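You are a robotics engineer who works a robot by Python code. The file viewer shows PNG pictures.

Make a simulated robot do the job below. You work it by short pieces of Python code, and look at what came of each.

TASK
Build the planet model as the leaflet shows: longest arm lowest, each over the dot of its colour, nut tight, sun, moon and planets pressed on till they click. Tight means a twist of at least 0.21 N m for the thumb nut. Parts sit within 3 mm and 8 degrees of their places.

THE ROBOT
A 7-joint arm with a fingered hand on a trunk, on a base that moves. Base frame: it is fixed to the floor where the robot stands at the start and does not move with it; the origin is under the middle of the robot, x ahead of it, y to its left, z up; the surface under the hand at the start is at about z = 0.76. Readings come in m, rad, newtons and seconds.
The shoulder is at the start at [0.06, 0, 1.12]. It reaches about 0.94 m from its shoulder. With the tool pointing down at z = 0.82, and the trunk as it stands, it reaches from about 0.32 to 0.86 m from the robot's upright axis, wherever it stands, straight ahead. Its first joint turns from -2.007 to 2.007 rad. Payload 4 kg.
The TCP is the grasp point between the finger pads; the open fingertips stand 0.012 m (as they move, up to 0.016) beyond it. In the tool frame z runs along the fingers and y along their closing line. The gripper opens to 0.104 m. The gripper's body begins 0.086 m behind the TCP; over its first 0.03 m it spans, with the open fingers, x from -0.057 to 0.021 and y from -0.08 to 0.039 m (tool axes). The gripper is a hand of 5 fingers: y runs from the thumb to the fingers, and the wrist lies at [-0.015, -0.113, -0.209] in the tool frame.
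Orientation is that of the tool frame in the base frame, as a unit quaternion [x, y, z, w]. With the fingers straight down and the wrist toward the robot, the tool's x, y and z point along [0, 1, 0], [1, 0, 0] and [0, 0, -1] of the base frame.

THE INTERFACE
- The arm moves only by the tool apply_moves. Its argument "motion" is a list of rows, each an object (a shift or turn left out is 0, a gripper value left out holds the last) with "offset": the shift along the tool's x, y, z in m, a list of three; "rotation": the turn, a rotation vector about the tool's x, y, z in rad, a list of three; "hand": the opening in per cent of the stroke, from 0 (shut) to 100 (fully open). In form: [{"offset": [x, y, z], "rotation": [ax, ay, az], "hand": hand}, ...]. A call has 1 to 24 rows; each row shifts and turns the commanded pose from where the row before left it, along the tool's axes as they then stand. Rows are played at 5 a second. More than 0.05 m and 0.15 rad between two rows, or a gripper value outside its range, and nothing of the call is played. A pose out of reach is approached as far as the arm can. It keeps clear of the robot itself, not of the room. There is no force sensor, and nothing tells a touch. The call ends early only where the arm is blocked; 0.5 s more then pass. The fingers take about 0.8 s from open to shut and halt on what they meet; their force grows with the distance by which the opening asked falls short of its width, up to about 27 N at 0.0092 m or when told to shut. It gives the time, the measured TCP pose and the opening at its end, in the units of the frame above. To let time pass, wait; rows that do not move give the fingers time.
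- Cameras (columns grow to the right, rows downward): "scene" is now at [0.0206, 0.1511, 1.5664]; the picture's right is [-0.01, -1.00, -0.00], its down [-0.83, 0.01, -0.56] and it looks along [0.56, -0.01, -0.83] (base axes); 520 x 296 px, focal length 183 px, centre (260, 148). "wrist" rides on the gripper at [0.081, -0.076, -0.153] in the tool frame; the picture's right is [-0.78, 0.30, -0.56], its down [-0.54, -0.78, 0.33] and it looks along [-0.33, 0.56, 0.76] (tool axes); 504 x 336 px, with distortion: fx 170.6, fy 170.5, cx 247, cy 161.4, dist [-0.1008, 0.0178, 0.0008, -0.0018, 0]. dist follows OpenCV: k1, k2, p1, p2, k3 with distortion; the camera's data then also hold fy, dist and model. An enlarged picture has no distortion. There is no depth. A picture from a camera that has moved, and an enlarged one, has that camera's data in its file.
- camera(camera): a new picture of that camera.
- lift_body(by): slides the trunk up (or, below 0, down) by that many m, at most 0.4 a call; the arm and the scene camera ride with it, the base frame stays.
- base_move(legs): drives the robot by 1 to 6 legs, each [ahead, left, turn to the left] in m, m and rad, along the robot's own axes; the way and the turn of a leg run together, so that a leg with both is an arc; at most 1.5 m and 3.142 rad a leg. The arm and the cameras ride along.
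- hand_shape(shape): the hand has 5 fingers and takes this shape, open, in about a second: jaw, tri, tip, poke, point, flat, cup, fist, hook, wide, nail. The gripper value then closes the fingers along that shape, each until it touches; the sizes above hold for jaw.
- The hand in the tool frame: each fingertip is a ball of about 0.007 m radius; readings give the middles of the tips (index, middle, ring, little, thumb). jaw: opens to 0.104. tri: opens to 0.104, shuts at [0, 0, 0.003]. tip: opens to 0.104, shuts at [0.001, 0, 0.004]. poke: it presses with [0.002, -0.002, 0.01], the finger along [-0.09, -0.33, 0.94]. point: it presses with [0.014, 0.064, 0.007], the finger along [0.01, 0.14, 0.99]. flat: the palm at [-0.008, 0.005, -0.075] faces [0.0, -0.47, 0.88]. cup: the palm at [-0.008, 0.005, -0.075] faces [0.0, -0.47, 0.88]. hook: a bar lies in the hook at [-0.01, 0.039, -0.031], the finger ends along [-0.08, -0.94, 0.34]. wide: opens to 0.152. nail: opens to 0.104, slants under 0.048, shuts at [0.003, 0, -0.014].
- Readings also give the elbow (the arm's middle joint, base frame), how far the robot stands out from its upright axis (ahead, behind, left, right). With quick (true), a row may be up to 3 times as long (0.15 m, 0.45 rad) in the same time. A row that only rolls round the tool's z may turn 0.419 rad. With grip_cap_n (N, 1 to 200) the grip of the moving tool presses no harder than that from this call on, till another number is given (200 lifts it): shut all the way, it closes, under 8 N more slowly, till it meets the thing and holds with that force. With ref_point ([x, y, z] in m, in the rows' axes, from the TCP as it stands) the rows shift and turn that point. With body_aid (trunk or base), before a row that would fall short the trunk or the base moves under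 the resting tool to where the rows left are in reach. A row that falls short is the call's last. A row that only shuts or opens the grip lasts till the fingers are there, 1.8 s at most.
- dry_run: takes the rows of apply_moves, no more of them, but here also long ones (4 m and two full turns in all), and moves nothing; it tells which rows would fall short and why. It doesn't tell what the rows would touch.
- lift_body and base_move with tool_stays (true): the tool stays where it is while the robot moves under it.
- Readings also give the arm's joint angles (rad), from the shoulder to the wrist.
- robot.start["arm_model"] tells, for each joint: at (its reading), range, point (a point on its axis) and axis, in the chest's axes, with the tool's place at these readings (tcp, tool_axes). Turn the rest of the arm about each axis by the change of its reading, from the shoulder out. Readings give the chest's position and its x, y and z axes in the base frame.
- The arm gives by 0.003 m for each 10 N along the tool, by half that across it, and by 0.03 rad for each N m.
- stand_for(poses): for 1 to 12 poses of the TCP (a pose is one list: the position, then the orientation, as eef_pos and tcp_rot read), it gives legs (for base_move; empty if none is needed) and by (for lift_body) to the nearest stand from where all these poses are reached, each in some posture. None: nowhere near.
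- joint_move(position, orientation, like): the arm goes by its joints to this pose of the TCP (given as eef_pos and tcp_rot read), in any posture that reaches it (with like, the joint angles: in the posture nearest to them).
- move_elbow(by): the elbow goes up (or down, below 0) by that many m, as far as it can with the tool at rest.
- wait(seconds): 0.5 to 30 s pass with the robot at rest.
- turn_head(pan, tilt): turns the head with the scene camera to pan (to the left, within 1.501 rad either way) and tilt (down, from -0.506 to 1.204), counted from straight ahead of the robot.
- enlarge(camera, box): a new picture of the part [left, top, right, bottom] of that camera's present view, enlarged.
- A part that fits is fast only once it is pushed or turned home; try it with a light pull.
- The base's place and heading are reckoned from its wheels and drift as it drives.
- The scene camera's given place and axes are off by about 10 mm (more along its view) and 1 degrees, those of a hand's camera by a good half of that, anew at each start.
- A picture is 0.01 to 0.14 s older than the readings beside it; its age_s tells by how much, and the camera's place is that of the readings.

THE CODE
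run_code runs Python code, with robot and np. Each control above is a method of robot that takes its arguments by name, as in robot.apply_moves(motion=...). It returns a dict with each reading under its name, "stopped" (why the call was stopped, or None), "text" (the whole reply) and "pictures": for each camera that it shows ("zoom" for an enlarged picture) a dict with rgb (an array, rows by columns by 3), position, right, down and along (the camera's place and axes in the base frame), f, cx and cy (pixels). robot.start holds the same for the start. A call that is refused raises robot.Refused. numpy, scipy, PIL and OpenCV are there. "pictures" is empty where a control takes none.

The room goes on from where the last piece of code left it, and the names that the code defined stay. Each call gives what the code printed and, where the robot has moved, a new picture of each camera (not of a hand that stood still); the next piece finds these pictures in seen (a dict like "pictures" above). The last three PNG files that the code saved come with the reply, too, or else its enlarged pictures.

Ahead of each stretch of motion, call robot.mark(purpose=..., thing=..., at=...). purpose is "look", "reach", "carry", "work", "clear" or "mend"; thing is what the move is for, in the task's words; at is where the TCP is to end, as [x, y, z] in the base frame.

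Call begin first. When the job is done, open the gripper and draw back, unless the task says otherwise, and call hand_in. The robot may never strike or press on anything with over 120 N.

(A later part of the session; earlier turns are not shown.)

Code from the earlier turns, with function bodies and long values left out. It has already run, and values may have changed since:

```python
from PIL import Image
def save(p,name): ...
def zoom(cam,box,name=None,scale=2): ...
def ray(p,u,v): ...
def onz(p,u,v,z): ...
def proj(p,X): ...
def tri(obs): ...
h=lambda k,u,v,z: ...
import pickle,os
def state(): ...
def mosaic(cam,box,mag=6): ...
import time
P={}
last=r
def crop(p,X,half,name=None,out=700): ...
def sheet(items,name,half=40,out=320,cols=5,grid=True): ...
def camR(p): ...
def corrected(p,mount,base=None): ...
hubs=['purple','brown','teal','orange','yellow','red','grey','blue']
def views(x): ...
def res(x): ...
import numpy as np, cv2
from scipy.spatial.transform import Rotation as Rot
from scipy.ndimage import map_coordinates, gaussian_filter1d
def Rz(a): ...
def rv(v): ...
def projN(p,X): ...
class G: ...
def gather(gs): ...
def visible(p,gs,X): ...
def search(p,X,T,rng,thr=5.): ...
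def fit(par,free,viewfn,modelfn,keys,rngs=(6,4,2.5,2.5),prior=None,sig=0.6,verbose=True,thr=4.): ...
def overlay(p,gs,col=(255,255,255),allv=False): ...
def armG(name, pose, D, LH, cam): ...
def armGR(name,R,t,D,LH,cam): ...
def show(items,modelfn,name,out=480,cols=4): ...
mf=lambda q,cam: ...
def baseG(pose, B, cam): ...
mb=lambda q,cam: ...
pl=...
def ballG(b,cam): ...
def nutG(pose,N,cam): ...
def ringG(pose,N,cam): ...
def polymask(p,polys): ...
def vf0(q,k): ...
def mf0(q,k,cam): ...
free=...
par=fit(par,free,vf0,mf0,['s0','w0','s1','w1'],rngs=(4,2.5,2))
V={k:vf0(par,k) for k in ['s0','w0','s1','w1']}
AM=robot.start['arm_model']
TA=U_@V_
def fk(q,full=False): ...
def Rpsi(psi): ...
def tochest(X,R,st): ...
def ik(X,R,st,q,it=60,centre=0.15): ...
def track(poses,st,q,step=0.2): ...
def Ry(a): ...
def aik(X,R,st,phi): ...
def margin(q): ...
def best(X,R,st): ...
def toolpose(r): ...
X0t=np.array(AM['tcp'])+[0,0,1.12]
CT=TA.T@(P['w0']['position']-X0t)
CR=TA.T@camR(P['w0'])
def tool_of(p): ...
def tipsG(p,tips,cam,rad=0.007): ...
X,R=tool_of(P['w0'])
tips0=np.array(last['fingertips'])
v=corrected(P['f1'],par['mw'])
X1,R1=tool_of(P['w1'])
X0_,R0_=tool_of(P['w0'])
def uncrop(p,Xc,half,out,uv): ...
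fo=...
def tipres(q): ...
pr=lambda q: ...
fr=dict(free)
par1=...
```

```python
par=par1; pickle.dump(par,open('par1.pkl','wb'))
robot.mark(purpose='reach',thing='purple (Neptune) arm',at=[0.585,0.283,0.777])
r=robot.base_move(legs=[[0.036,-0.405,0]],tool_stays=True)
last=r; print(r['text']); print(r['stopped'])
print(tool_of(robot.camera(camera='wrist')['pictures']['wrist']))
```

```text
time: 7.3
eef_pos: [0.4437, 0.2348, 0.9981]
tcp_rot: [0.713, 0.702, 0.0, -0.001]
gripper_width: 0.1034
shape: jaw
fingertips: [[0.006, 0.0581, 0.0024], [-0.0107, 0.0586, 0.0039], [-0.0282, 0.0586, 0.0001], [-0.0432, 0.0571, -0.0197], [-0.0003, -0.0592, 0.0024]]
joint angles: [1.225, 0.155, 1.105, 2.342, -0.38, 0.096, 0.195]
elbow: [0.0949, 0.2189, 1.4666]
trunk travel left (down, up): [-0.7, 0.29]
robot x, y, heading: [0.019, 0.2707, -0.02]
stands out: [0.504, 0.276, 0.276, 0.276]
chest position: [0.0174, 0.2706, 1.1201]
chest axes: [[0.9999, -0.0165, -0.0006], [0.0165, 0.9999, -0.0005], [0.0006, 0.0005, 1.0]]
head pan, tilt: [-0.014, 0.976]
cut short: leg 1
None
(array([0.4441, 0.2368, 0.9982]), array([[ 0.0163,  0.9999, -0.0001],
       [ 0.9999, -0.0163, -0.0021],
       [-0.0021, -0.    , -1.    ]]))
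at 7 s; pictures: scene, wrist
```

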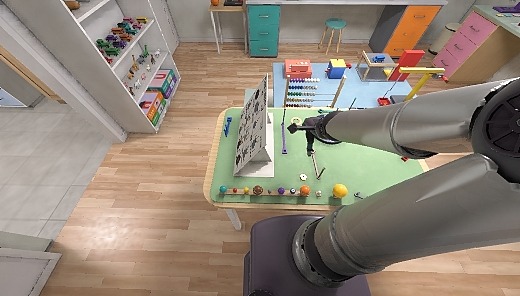

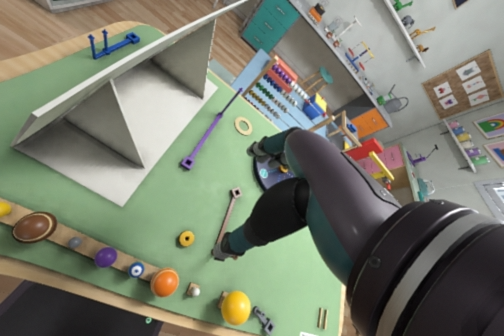

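```python
from scipy.spatial.transform import Slerp
r=robot.hand_shape(shape='tri'); last=r
print(r['fingertips'],r['gripper_width'],r['eef_pos'])
P['w2']=mosaic('wrist',[90,60,300,280],mag=4)
print(tool_of(P['w2']))
v=corrected(P['w2'],par['mw'])
Image.fromarray(overlay(v,tipsG(P['w2'],r['fingertips'],v['position'])+mf0(par,'w2',v['position']))).save('a.png')
```

```text
[[0.0091, 0.0582, 0.0023], [-0.0087, 0.0585, 0.0039], [-0.0249, -0.0064, -0.0515], [-0.0362, -0.0093, -0.0574], [-0.0003, -0.0592, 0.0024]] 0.102 [0.4439, 0.2349, 0.9982]
(array([0.4443, 0.2369, 0.9984]), array([[ 0.0164,  0.9999,  0.0001],
       [ 0.9999, -0.0164, -0.0023],
       [-0.0023,  0.0001, -1.    ]]))
at 8 s; pictures: scene, wrist, a.png
```

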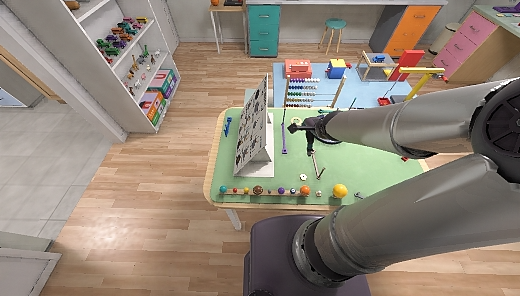

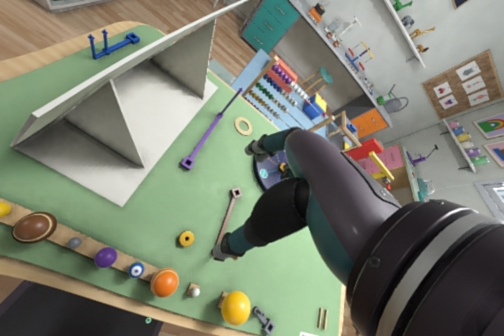

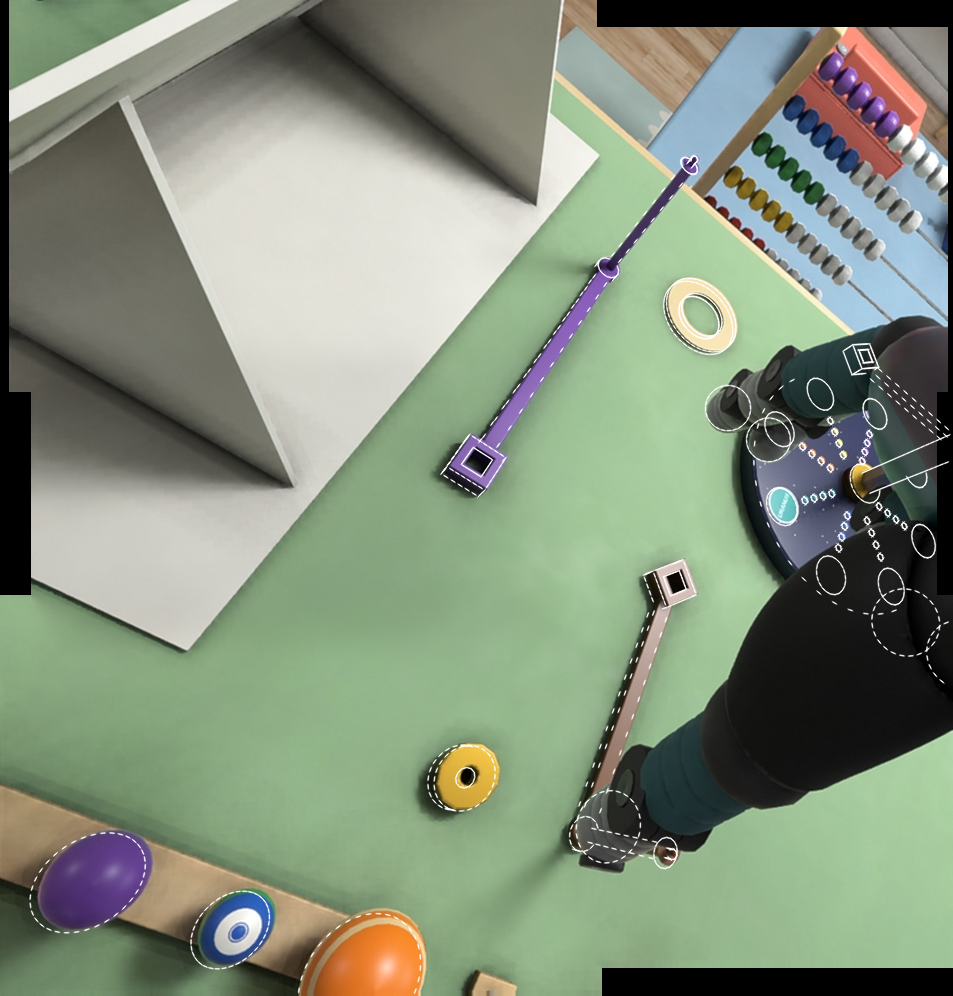

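```python
def SR(s): return rv([s[4],s[5],0])@Rpsi(s[3])
def state_of(X,R,near=0.,hand=0.):
    z=-R[:,2];ax=np.cross([0,0,1.],z);t=ax/max(np.linalg.norm(ax),1e-12)*np.arcsin(min(1,np.linalg.norm(ax)))
    y=(rv(t).T@R)[:,1];ps=np.arctan2(y[1],y[0]);ps+=2*np.pi*np.round((near-ps)/(2*np.pi))
    return np.r_[X,ps,t[:2],hand]
CMD=np.array([0.444,0.2365,0.9982,-0.0164,0,0,100.]);BIAS=np.zeros(7);LOG=[]
def plan(wps,v=0.046,w=0.14,smooth=0.5,start=None,minrows=1):
    S=np.array([CMD if start is None else start]+list(wps),float)
    d=np.diff(S,axis=0);L=np.maximum.reduce([np.linalg.norm(d[:,:3],axis=1)/v,np.linalg.norm(d[:,3:6],axis=1)/w,abs(d[:,6])/30,np.full(len(d),1e-3)])
    t=np.r_[0,np.cumsum(L)];dt=0.02;pad=int(2.2*smooth/dt)
    tt=np.arange(-pad*dt,t[-1]+pad*dt+dt,dt);D=np.stack([np.interp(tt,t,S[:,i]) for i in range(7)],1)
    if smooth>0: D=gaussian_filter1d(D,smooth/dt,axis=0,mode='nearest')
    a=int(pad*0.55);D=D[a:len(D)-a];n=max(minrows,int(np.ceil((len(D)-1)*dt-1e-6)))
    out=D[np.round(np.linspace(0,len(D)-1,n+1)).astype(int)];out[0]=S[0];out[-1]=S[-1]
    return out
def rows_of(pts):
    rows=[]
    for a,b in zip(pts[:-1],pts[1:]):
        Ra,Rb=SR(a),SR(b)
        rows.append({'offset':[float(x) for x in Ra.T@(b[:3]-a[:3])],'rotation':[float(x) for x in Rot.from_matrix(Ra.T@Rb).as_rotvec()],'hand':float(np.clip(b[6],0,100))})
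    return rows
def play(pts,**kw):
    global CMD,last
    rows=rows_of(pts);k=int(np.ceil(len(rows)/24));n=int(np.ceil(len(rows)/k))
    for i in range(0,len(rows),n):
        r=robot.apply_moves(motion=rows[i:i+n],**kw);last=r;CMD=pts[min(i+n,len(rows))].copy()
        m=state_of(*toolpose(r),CMD[3]);LOG.append((r['time'],CMD.copy(),m))
        extra=[l for l in r['text'].split('\n') if l.split(':')[0] not in('time','eef_pos','tcp_rot','gripper_width','shape','fingertips','joint angles','elbow','trunk travel left (down, up)','robot x, y, heading','stands out','chest position','chest axes','head pan, tilt')]
        print('t %.1f rows %d meas-cmd mm'%(r['time'],len(rows[i:i+n])),np.round((m-CMD)[:3]*1e3,1),'mrad',np.round((m-CMD)[3:6]*1e3),'w',r['gripper_width'],'q',r['joint angles'],extra,r['stopped'] or '')
        if r['stopped'] or np.linalg.norm((m-CMD)[:3])>0.012: raise RuntimeError('short/stopped')
    return r
def W(x,y,z,psi,hand,tx=0,ty=0): return np.array([x,y,z,psi,tx,ty,hand],float)-BIAS
def dry(pts):
    rows=rows_of(pts[np.unique(np.round(np.linspace(0,len(pts)-1,min(len(pts),25))).astype(int))])
    r=robot.dry_run(motion=rows);print('dry:',r['text'][:500]);return r
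def pct(w): return w/0.104*100
def grip_pose(n,r0,q=None):
    q=q or par;x,y,_,th=q[n][:4];return x+r0*np.cos(th),y+r0*np.sin(th),th+np.pi/2
ZM=float(par['zm'][0])
x,y,ps=grip_pose('purple',0.04)
pts=plan([W(x-0.01,y-0.005,ZM+0.09,ps-0.1,35),W(x,y,ZM+0.04,ps,28)])
print(len(pts));r=dry(pts)
```

```text
14
dry: every row is in reach
fingertips at the last pose, as now bent (base frame): [[0.578, 0.34, 0.801], [0.596, 0.34, 0.8], [0.609, 0.273, 0.856], [0.62, 0.27, 0.861], [0.581, 0.222, 0.802]]
at 8 s; pictures: scene, wrist
```

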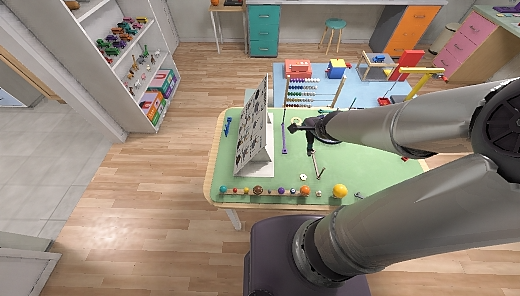

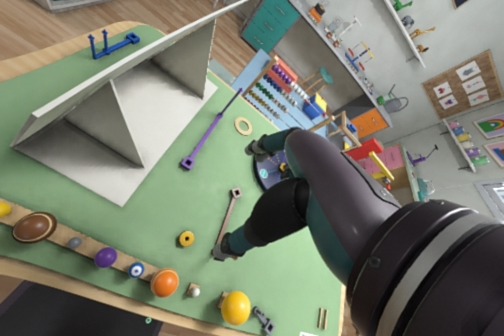

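```python
robot.mark(purpose='reach',thing='purple (Neptune) arm',at=[x,y,ZM+0.012])
r=play(pts); print(r['fingertips'])
P['w3']=mosaic('wrist',[100,60,340,300],mag=4)
v=corrected(P['w3'],par['mw'])
print(state_of(*tool_of(P['w3']),CMD[3])-CMD)
Image.fromarray(overlay(v,tipsG(P['w3'],r['fingertips'],v['position'])+mf0(par,'w2',v['position']))).save('a.png')
```

```text
t 12.3 rows 13 meas-cmd mm [ 0.8 -1.8 -1.3] mrad [-3. -2.  4.] w 0.027 q [0.843, 1.541, 1.223, 1.395, -0.813, 0.969, -1.316] ["joints allow a turn about the tool's z of: [4.887, -2.094]"] 
[[0.0091, 0.0222, 0.0043], [-0.0084, 0.0214, 0.0036], [-0.0243, -0.0072, -0.0551], [-0.036, -0.0085, -0.0621], [-0.0003, -0.0224, 0.003]]
[  0.0011  -0.0021  -0.0012   0.0002  -0.       0.0014 -28.    ]
at 12 s; pictures: scene, wrist, a.png
```

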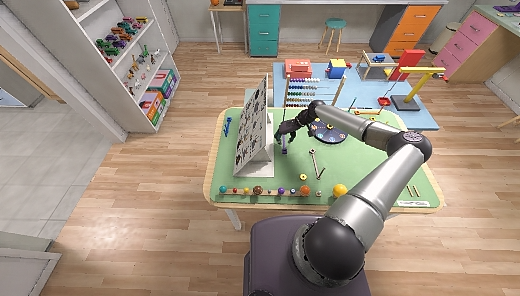

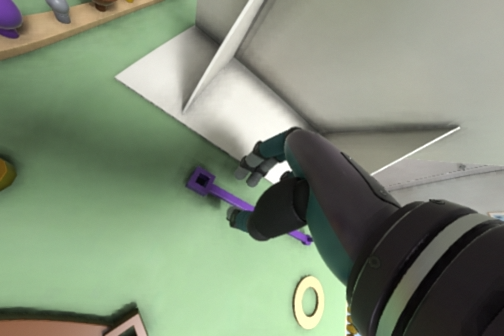

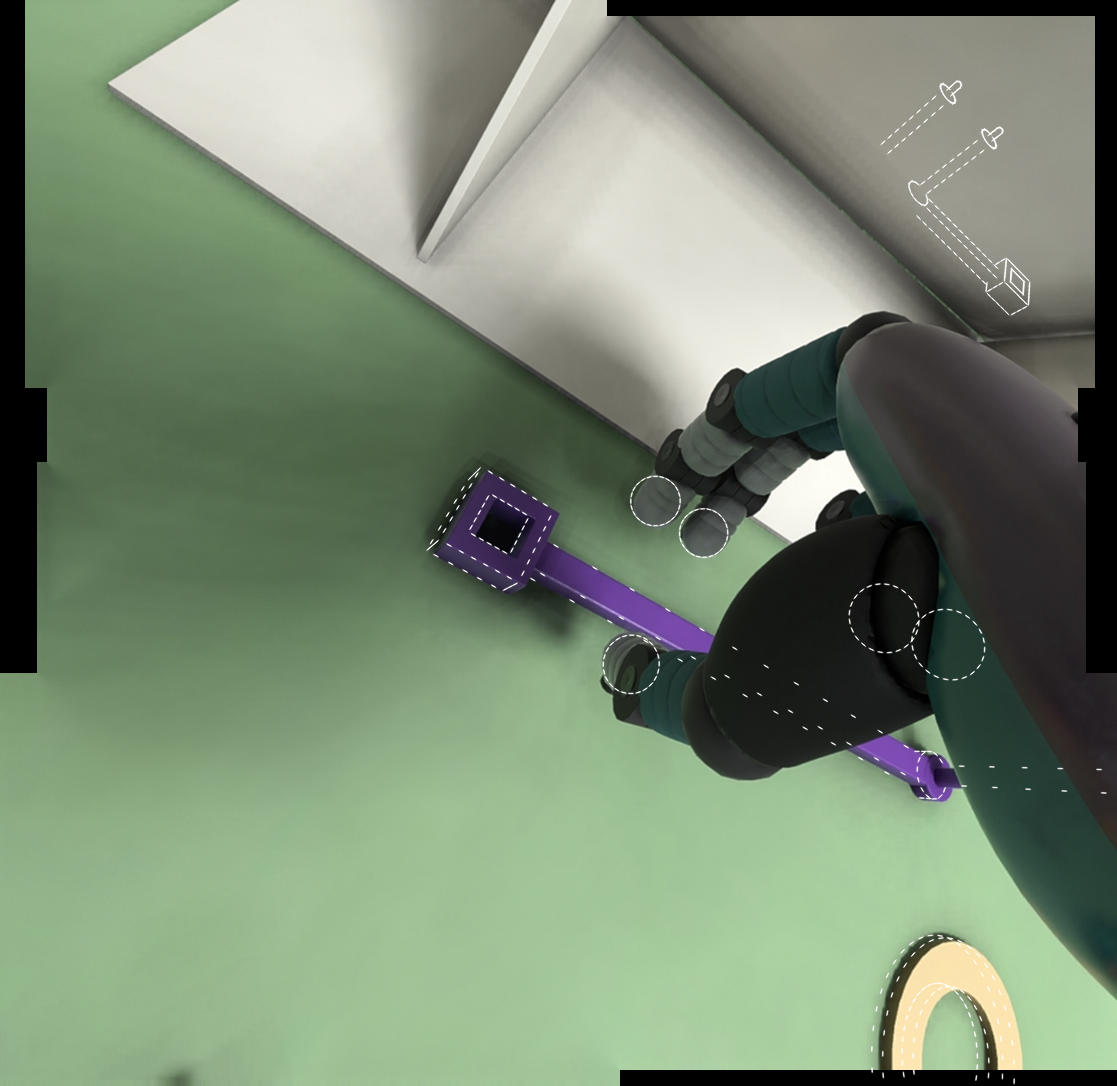

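```python
def normpoly(p,poly): return (np.array(poly,float)-[p['cx'],p['cy']])/p['f']
STATIC=np.vstack([normpoly(P['w3'],[(1090,410),(905,305),(845,318),(830,380),(860,470),(880,505),(800,520),(715,590),(690,660),(680,730),(740,790),(800,775),(925,725),(960,810),(1040,940),(1090,980)]),[[0.9,1.1],[1.2,2.2],[3,2.2],[3,0.2],[1.0,0.15]]])
def handmask(p,tips,grow=1.0):
    "p: raw wrist picture"
    m=np.zeros(p['rgb'].shape[:2],np.uint8);f=p['f'];c=np.array([p['cx'],p['cy']])
    cv2.fillPoly(m,[np.int32(STATIC*f+c)],1)
    X,R=tool_of(p);v=corrected(p,par['mw']);tips=np.array(tips)
    def blob(pts):
        a=np.arange(16)*np.pi/8;o=[]
        for t,rad in pts:
            Xw=X+R@t;dep=(Xw-v['position'])@v['along'];o.append(projN(v,Xw)+rad*grow*f/dep*np.c_[np.cos(a),np.sin(a)])
        cv2.fillConvexPoly(m,cv2.convexHull(np.int32(np.vstack(o))),1)
    for i in (0,1):
        t=tips[i];k=np.array([t[0],0.030,-0.085]);pip=(t+k)/2+[0,0.016*(1-t[1]/0.075),0]
        blob([(t,0.008),(pip,0.0115)]);blob([(pip,0.0115),(k,0.0125)]);blob([(t,0.008),(k,0.010)])
    t=tips[4];ip=t+[0,-0.011*(1+t[1]/0.065),-0.019];mp=np.array([-0.003,-0.03+0.33*t[1],-0.055])
    blob([(t,0.0085),(ip,0.0115)]);blob([(ip,0.0115),(mp,0.013)])
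    blob([(np.array([-0.025,0.02,-0.055]),0.012),(np.array([-0.025,0.03,-0.08]),0.012)])
    return m>0
def wlook(key,box=(0,0,340,336),mag=4):
    p=mosaic('wrist',box,mag);p['tips']=np.array(last['fingertips']);p['mask']=handmask(p,p['tips']);p['cmd']=CMD.copy();P[key]=p;return p
def tint(im,m): 
    im=im.copy();e=cv2.morphologyEx(m.astype(np.uint8),cv2.MORPH_GRADIENT,np.ones((3,3)))>0;im[e]=(255,0,0);return im
wlook('w3');P['w2']['mask']=handmask(P['w2'],[[0.0091,0.0582,0.0023],[-0.0087,0.0585,0.0039],[0,0,0],[0,0,0],[-0.0003,-0.0592,0.0024]])|polymask(P['w2'],[[(950,480),(800,570),(720,700),(620,750),(570,830),(600,880),(720,850),(950,720)]])
P['s3']=mosaic('scene',[205,90,440,212],mag=6)
v=corrected(P['w3'],par['mw'])
Image.fromarray(tint(overlay(v,mf0(par,'w2',v['position'])),P['w3']['mask'])).resize((v['rgb'].shape[1]*2//3,v['rgb'].shape[0]*2//3)).save('a.png')
v=corrected(P['s3'],par['ms'])
Image.fromarray(overlay(v,mf0(par,'w2',v['position']))).save('b.png')
```

```text
at 12 s; pictures: a.png, b.png
```

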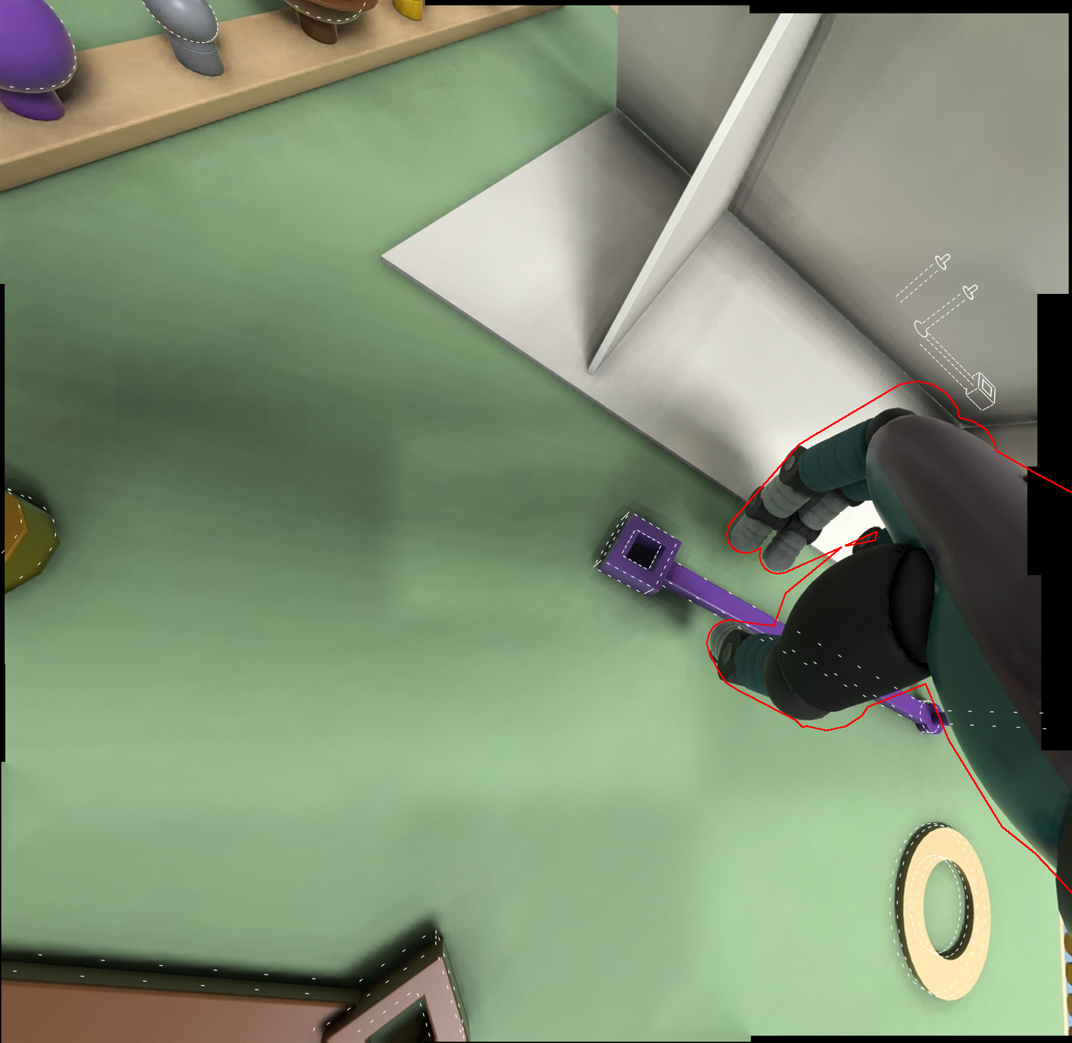

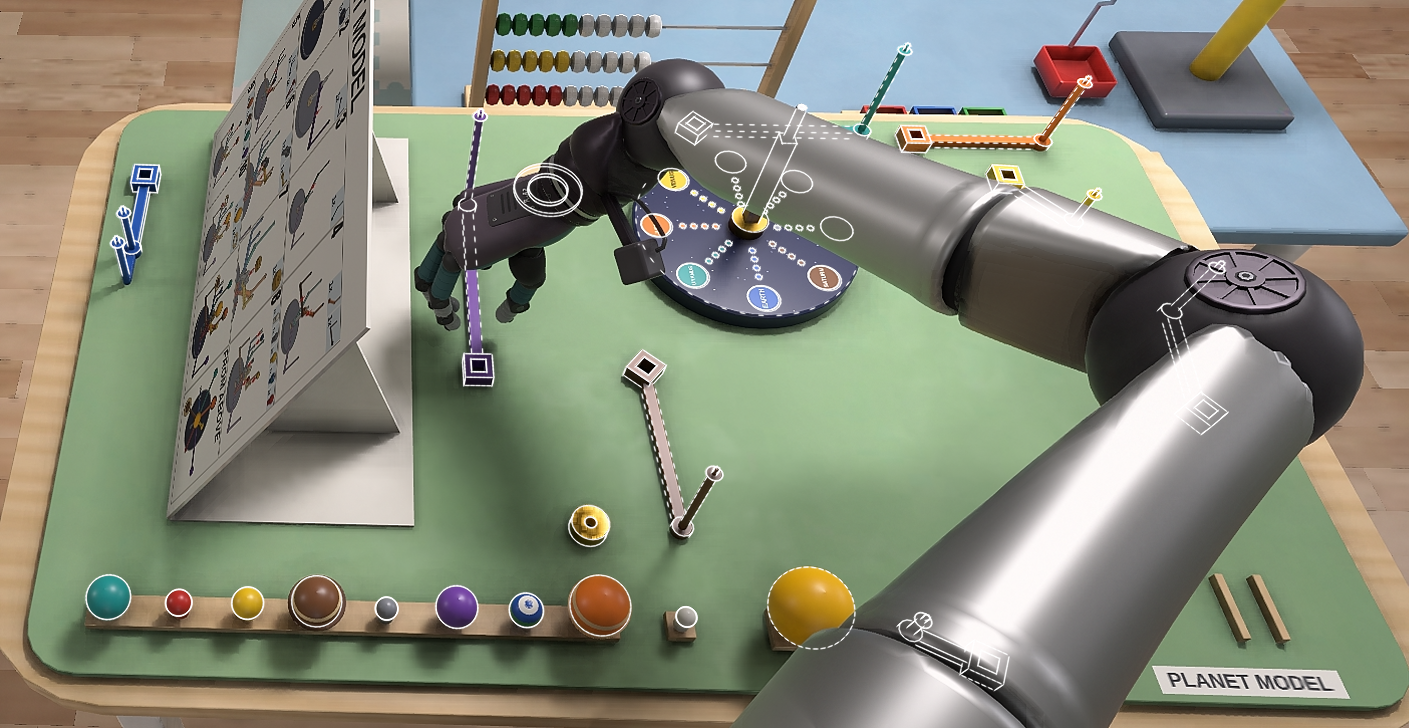

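```python
_C={}
def memo(f):
    def g(*a):
        k=(f.__name__,)+tuple(x if isinstance(x,(str,int,bool)) or x is None else np.asarray(x,float).tobytes() for x in a)
        if k not in _C:
            if len(_C)>6000: _C.clear()
            o=f(*a);r=o.out();o.out=lambda r=r:r;_C[k]=o
        return _C[k]
    return g
armG=memo(armG);baseG=memo(baseG);nutG=memo(nutG);ringG=memo(ringG);ballG=memo(ballG)
P['s3']['mask']=polymask(P['s3'],[[(410,270),(440,190),(560,140),(630,55),(720,55),(1010,170),(1200,240),(1340,260),(1380,380),(1120,740),(740,740),(1090,390),(940,320),(690,190),(670,290),(610,290),(560,240),(530,325),(495,325),(500,260),(470,275),(455,335),(420,320)]])
P['w2']['mask']|=polymask(P['w2'],[[(0,0),(560,0),(120,110),(0,200)]])
P['w3']['mask']|=polymask(P['w3'],[[(1250,300),(1608,300),(1608,640),(1400,640)]])
STAND={'s0':'b0','w0':'b0','s1':None,'w1':None,'w2':'b2','w3':'b2','s3':'b2'}
def vfg(q,k): return corrected(P[k],(q['ms'] if k[0]=='s' else q['mw'])+q['e'+k],q[STAND[k]] if STAND[k] else None)
par['b2']=np.zeros(3)
for k in STAND: par.setdefault('e'+k,np.zeros(6))
# coarse alignment of the new views first
for k in ['w2','w3','s3']:
    par=fit(par,{'e'+k:[.003]*6},vfg,mf0,[k],rngs=(10,6,3))
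def tipsfit(q,k):
    "fingertip balls seen in a wrist view, distal rim only"
    raw=corrected(P[k],q['e'+k],q[STAND[k]] if STAND[k] else None)
    return raw
prg=lambda q: np.r_[tipres(q),q['ms'][:3]/0.01,q['ms'][3:]/0.012,q['mw'][:3]/0.005,q['mw'][3:]/0.008,q['b0']/0.004,q['b2']/0.004,np.concatenate([q['e'+k]/([.0007]*3+[.001]*3) for k in STAND])]
for k in STAND: fr['e'+k]=0.05
fr['b2']=0.05
t=time.time()
par=fit(par,fr,vfg,mf0,list(STAND),rngs=(2.5,2),prior=prg,verbose=['ms','mw','b0','b2','zm','base','D','B','N','RG','purple','LHpurple','teal']+['e'+k for k in STAND])
print(time.time()-t)
```

```text
n {'w2': 568} med|r| 0.20
  ew2 [-0.0014  0.0006 -0.0009 -0.0004  0.0001  0.0018] sd [0.0004 0.0004 0.0001 0.0007 0.0008 0.0006]
n {'w3': 277} med|r| 0.35
  ew3 [-0.0016 -0.0012  0.0009 -0.0016 -0.0018  0.0029] sd [0.0001 0.0001 0.0001 0.0006 0.0007 0.0002]
n {'s3': 1242} med|r| 0.20
  es3 [-0.0002 -0.0001 -0.0001  0.0001  0.0006  0.0012] sd [0.0003 0.0005 0.0002 0.0005 0.0003 0.0002]
n {'s0': 2210, 'w0': 1360, 's1': 1516, 'w1': 1051, 'w2': 565, 'w3': 272, 's3': 1236} med|r| 0.19
  D [0.024  0.0127 0.0127 0.0095 0.0076 0.008  0.0079 0.0032 0.0057 0.0018
 0.0074 0.    ] sd [0.0001 0.0001 0.0001 0.0001 0.0001 0.0001 0.0002 0.     0.     0.0001
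 0.0004]
  B [0.1002 0.019  0.0822 0.0142 0.016  0.0115 0.0121 0.1126 0.0039 0.1473
 0.028  0.0101 0.0024] sd [0.0007 0.003  0.0002 0.0001 0.0003 0.0005 0.0001 0.0007 0.0001 0.0015
 0.0002 0.0001 0.0001]
  N [0.0147 0.0117 0.0044] sd [0.0001 0.0003 0.0001]
  RG [0.0323 0.0045 0.0187] sd [0.0001 0.0001 0.0001]
  zm [0.7657] sd [0.0011]
  base [ 0.6851  0.0234  0.7839 -0.0594  0.      0.    ] sd [0.0013 0.0012 0.0011 0.0028]
  ms [ 0.001   0.0137  0.0054  0.0084 -0.0043  0.0044] sd [0.0015 0.001  0.0018 0.0007 0.0017 0.0023]
  mw [ 0.0066 -0.0004  0.0047 -0.0046 -0.0055  0.0072] sd [0.0003 0.0004 0.0007 0.0016 0.0011 0.0021]
  b0 [-0.0006  0.0013 -0.0002] sd [0.0014 0.0013 0.0009]
  purple [ 0.5448  0.2847  0.7666 -0.0532  0.      0.    ] sd [0.0008 0.0007 0.0028]
  LHpurple [0.1864 0.1208] sd [0.0005 0.0004]
  teal [ 0.826   0.0379  0.7666 -1.6324  0.      0.    ] sd [0.0016 0.0014 0.0033]
  es0 [-0.0001  0.0002 -0.0003 -0.0001  0.0001  0.0001] sd [0.0006 0.0006 0.0005 0.0006 0.0007 0.0007]
  ew0 [-0.0001 -0.0001  0.0004 -0.0002  0.0006 -0.0003] sd [0.0005 0.0006 0.0005 0.0007 0.0007 0.0007]
  es1 [-0.0002  0.0001  0.0001 -0.      0.      0.0001] sd [0.0006 0.0006 0.0005 0.0006 0.0007 0.0007]
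  ew1 [ 0.0007 -0.0002 -0.0005 -0.      0.0001 -0.0007] sd [0.0005 0.0006 0.0005 0.0007 0.0007 0.0007]
  ew2 [-0.0002 -0.0001 -0.0001  0.0005 -0.0001 -0.    ] sd [0.0005 0.0005 0.0005 0.0007 0.0007 0.0007]
  ew3 [-0.0005 -0.0001  0.0003 -0.0002 -0.0007  0.0012] sd [0.0005 0.0006 0.0006 0.0008 0.0007 0.0007]
  es3 [ 0.0003 -0.0003  0.0002  0.0002 -0.0002 -0.0002] sd [0.0006 0.0006 0.0005 0.0007 0.0007 0.0007]
  b2 [-0.0009  0.0013 -0.0017] sd [0.0007 0.0008 0.0009]
38.29024648666382
at 12 s; pictures: none, as the robot has not moved
```

```python
ZM=float(par['zm'][0])
def true_tool(k,q=None):
    q=q or par
    return tool_of(corrected(P[k],q['e'+k],q[STAND[k]] if STAND.get(k) else None))
def setbias(k,q=None):
    global BIAS
    s=state_of(*true_tool(k,q),P[k]['cmd'][3]);BIAS=s-P[k]['cmd'];BIAS[6]=0
    print('BIAS mm',np.round(BIAS[:3]*1e3,1),'mrad',np.round(BIAS[3:6]*1e3,1));return s
setbias('w3')
x,y,ps=grip_pose('purple',0.04)
robot.mark(purpose='reach',thing='purple (Neptune) arm',at=[x,y,ZM+0.0115])
pts=plan([W(x,y,ZM+0.025,ps,24),W(x,y,ZM+0.0115,ps,20)],v=0.015)
g=pts[-1].copy();g[6]=0
r=play(np.vstack([pts,pts[-1],g]),grip_cap_n=18);print(r['fingertips'])
wlook('w4');STAND['w4']='b2';par['ew4']=np.zeros(6)
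v=vfg(par,'w4')
q=crop(v,np.array([x-0.02,y,ZM]),220,out=900)
Image.fromarray(overlay(q,mf0(par,'w2',v['position'])+tipsG(P['w4'],r['fingertips'],v['position']))).save('a.png')
```

```text
BIAS mm [-0.6 -1.8 -1.8] mrad [-2.3 -0.   2.5]
t 14.2 rows 5 meas-cmd mm [-0.8 -3.8  2. ] mrad [-1. -4. -1.] w 0.0083 q [0.838, 1.588, 1.211, 1.379, -0.85, 0.944, -1.328] ["joints allow a turn about the tool's z of: [4.887, -2.094]"] 
[[0.0085, 0.009, 0.004], [-0.0092, 0.0091, 0.0043], [-0.0243, -0.0072, -0.0551], [-0.036, -0.0085, -0.0621], [0.0004, -0.0147, 0.0026]]
at 15 s; pictures: scene, wrist, a.png
```

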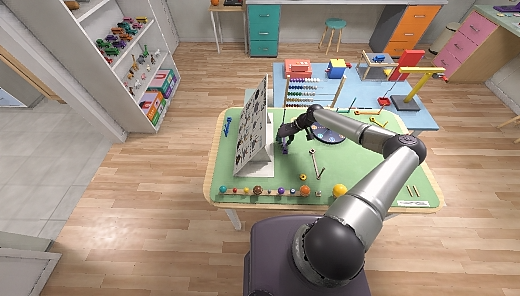

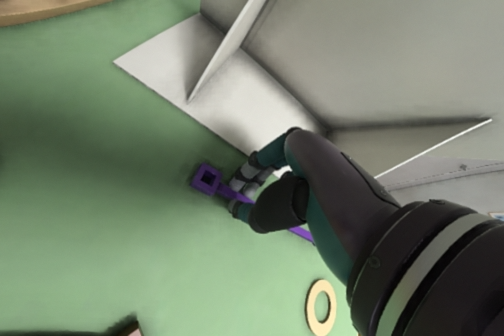

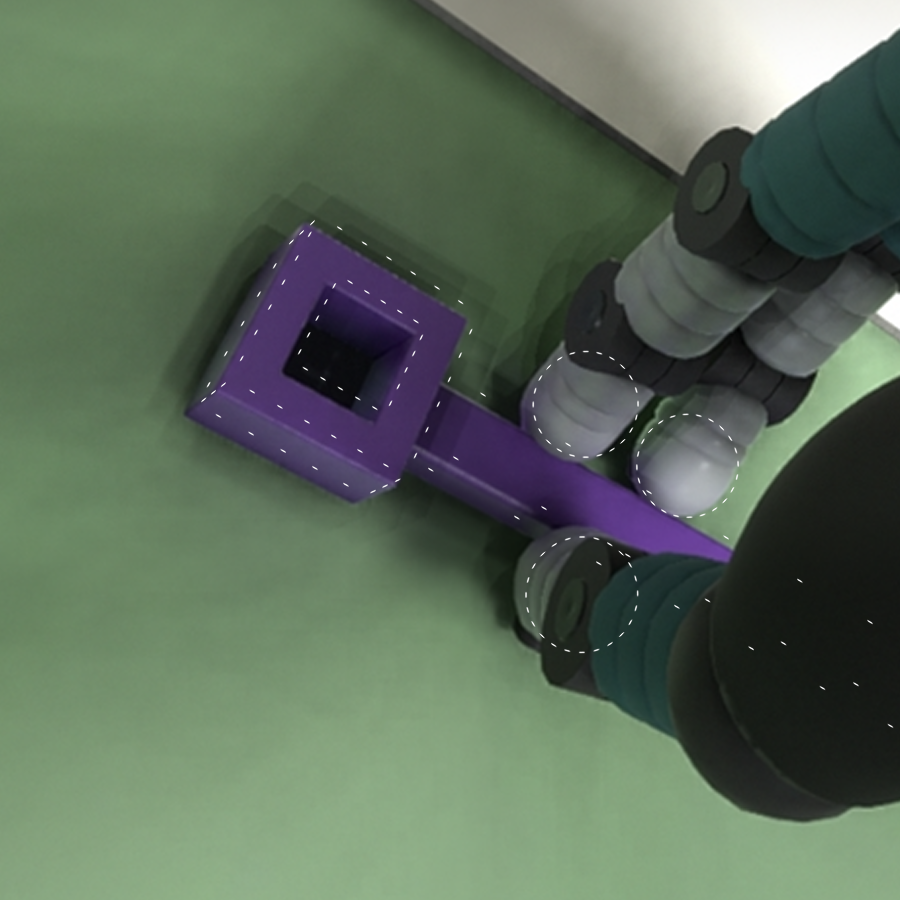

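```python
print(np.round((state_of(*tool_of(P['w4']),CMD[3])-CMD)[:6]*1e3,1))
def camtool(p):
    "the picture with its camera placed in the tool frame"
    q=dict(p);q.update(position=CT.copy(),right=CR[:,0],down=CR[:,1],along=CR[:,2]);return corrected(q,par['mw'])
# arm pose in tool frame: [x,y,z, rotvec about nominal]; nominal: bar along -x, up along -z
RN={'bar':np.array([[-1.,0,0],[0,1,0],[0,0,-1]])}
def heldG(n,h,R0,cam,D=None): return armGR(n,rv(h[3:6])@R0,h[:3],par['D'] if D is None else D,par['LH'+n],cam)
def fit_held(k,n,h0,R0,sd=[.003]*3+[.03]*3,rngs=(12,8,4,2.5,2),verbose=True):
    v=camtool(P[k])
    q=fit({'h':h0},{'h':sd},lambda q,k:v,lambda q,k,c:[heldG(n,q['h'],R0,c)],[k],rngs=rngs,verbose=verbose,thr=2.5)
    return q['h']
def show_held(k,n,h,R0,name='a.png',half=200):
    v=camtool(P[k]);q=crop(v,h[:3]-[0.01,0,0],half,out=800);Image.fromarray(overlay(q,[heldG(n,h,R0,v['position'])])).save(name)
h=fit_held('w4','purple',[0.04,-0.003,0.012,0,0,0],RN['bar'])
show_held('w4','purple',h,RN['bar'],half=330)
hgrasp=h.copy()
```

```text
[-1.1 -1.7  2.7 -1.6 -0.  -0.6]
n {'w4': 72} med|r| 0.31
  h [ 0.0396 -0.003   0.0139 -0.0034  0.004  -0.0119] sd [0.0003 0.0004 0.0008 0.0143 0.0147 0.006 ]
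at 15 s; pictures: a.png
```

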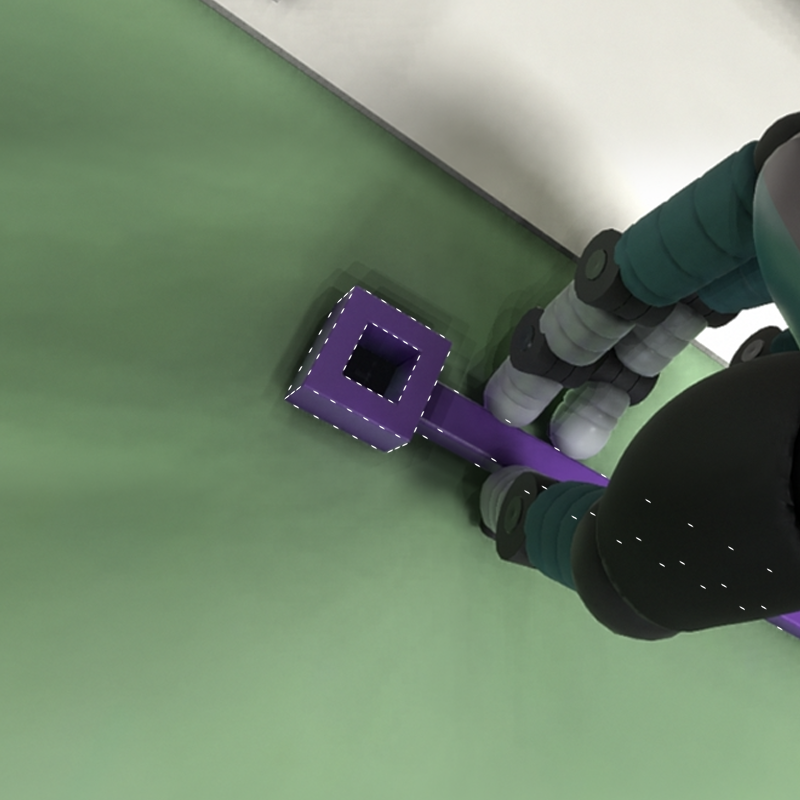

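```python
P['w4']['mask']|=polymask(P['w4'],[[(1250,200),(1608,200),(1608,640),(1400,640)]])
mfs=lambda q,k,c:[g for g,n in zip(mf0(q,k,c),hubs+['']*20) if n!='purple']
par=fit(par,{'ew4':[.002]*3+[.0015]*3},vfg,mfs,['w4'],rngs=(10,6,3,2))
print(state_of(*true_tool('w4'),CMD[3]),ZM)
z=mosaic('scene',[255,120,310,165],mag=6);v=corrected(z,par['ms']+par['es3'],par['b2'])
q=crop(v,np.array([x,y,ZM+0.02]),70,out=800);X,R=true_tool('w4')
g=G(R,X,v['position']);[g.sph(t,0.007,24) for t in np.array(last['fingertips'])[[0,1,4]]];g.sol=[]
Image.fromarray(np.hstack([q['rgb'],overlay(q,[g])])).save('a.png')
```

```text
n {'w4': 99} med|r| 0.25
  ew4 [ 0.0003  0.0004  0.0004 -0.0013  0.0006  0.0005] sd [0.0003 0.0003 0.0002 0.0011 0.0011 0.0011]
[ 0.5839  0.2827  0.7814  1.5152 -0.0005 -0.0037  0.    ] 0.7657140425812768
at 15 s; pictures: a.png
```

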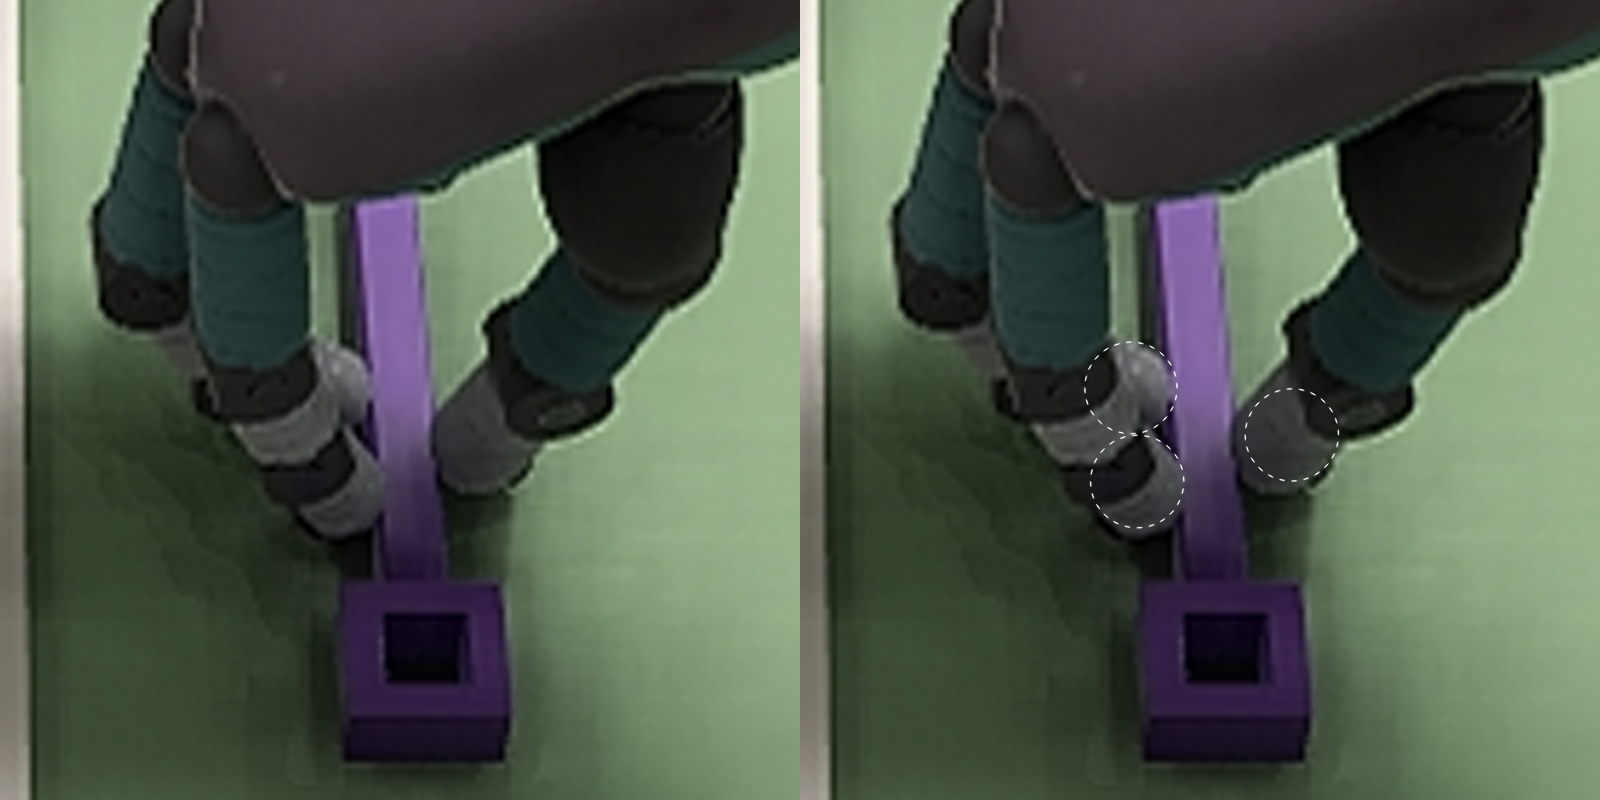

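```python
robot.mark(purpose='carry',thing='purple (Neptune) arm',at=[0.725,0.021,0.81])
s=CMD.copy();s[2]+=0.035
r=play(plan([s],v=0.012));print(r['fingertips'])
wlook('w5',box=(150,130,330,300),mag=5)
h=fit_held('w5','purple',hgrasp,RN['bar'])
show_held('w5','purple',h,RN['bar'],half=430)
z=mosaic('scene',[255,95,310,165],mag=6);save(z,'b.png')
```

```text
t 16.0 rows 4 meas-cmd mm [-1.6 -1.9  0.8] mrad [-1. -2. -1.] w 0.0002 q [0.852, 1.525, 1.239, 1.414, -0.815, 0.97, -1.3] ["joints allow a turn about the tool's z of: [4.887, -2.094]"] 
[[0.0087, 0.0028, 0.0042], [-0.0093, 0.002, 0.0028], [-0.0246, -0.0072, -0.0573], [-0.0368, -0.0084, -0.0639], [0.0003, -0.0042, 0.0018]]
n {'w5': 18} med|r| 0.63
  h [ 0.0388 -0.0048  0.0133 -0.0092 -0.003  -0.0266] sd [0.0007 0.0009 0.0022 0.0277 0.0271 0.0103]
at 16 s; pictures: scene, wrist, a.png, b.png
```

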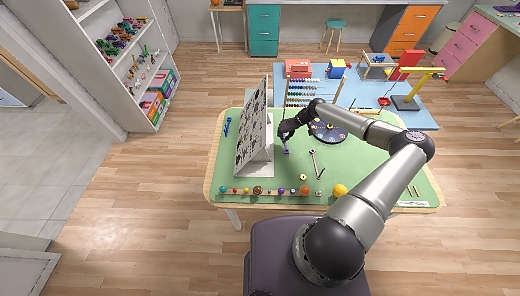

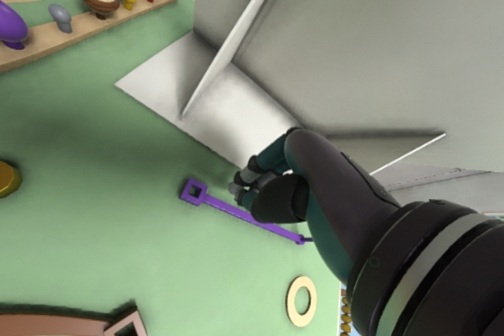

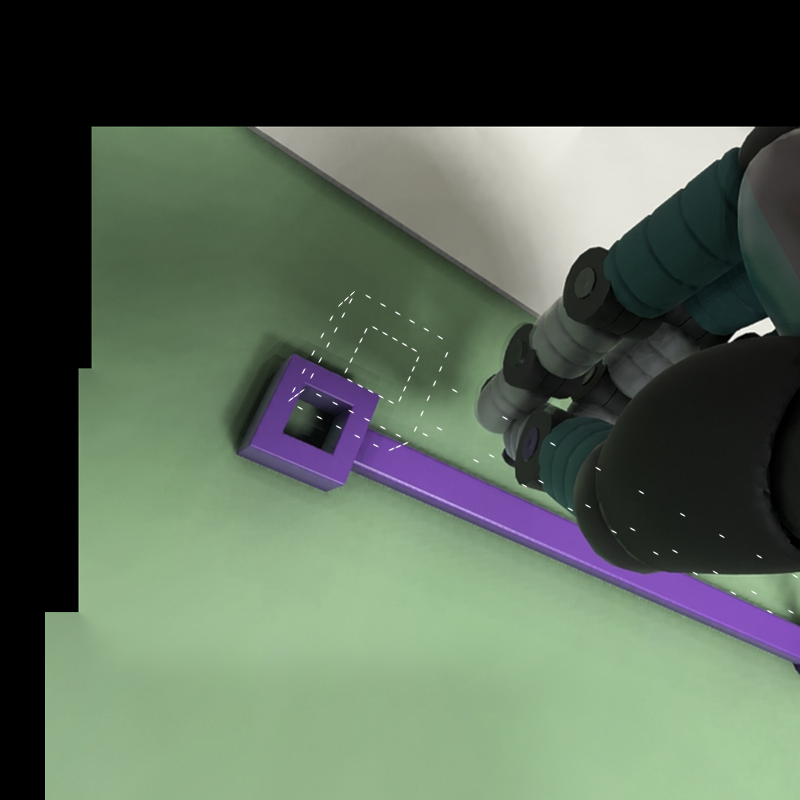

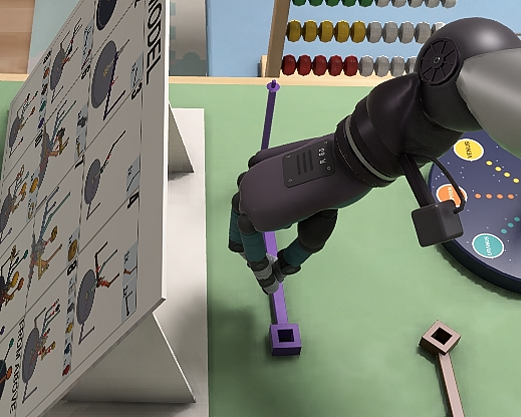

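```python
v=camtool(P['w5']);tp=np.array(last['fingertips'])
def tg(cam,tp):
    g=G(np.eye(3),[0,0,0],cam);[g.sph(t,0.007,24) for t in tp[[0,1,4]]];g.sol=[];return [g]
a=crop(v,np.array([0,0,0.0]),110,out=700)
zz=corrected(z,par['ms']+par['es3'],par['b2']);X,R=tool_of(corrected(P['w5'],np.zeros(6),par['b2']))
def totool(p,X,R):
    q=dict(p);q.update(position=R.T@(p['position']-X),right=R.T@p['right'],down=R.T@p['down'],along=R.T@p['along']);return q
zt_=totool(zz,X,R);b=crop(zt_,np.array([0,0,0.0]),36,out=700)
Image.fromarray(np.hstack([np.clip(overlay(a,tg(a['position'],tp))*1.5,0,255).astype(np.uint8),np.clip(overlay(b,tg(b['position'],tp))*1.5,0,255).astype(np.uint8)])).save('a.png')
print(zt_['position'])
# open hand, seen from the head at the start
X,R=true_tool('w0');s0t=totool(vfg(par,'s0'),X,R);f1t=camtool(P['f1'])
c=crop(s0t,tips0[4],36,out=700);d=crop(f1t,tips0[4],110,out=700)
Image.fromarray(np.hstack([overlay(d,tg(d['position'],tips0)),overlay(c,tg(c['position'],tips0))])).save('b.png')
```

```text
[ 0.5554  0.1101 -0.7397]
at 16 s; pictures: a.png, b.png
```

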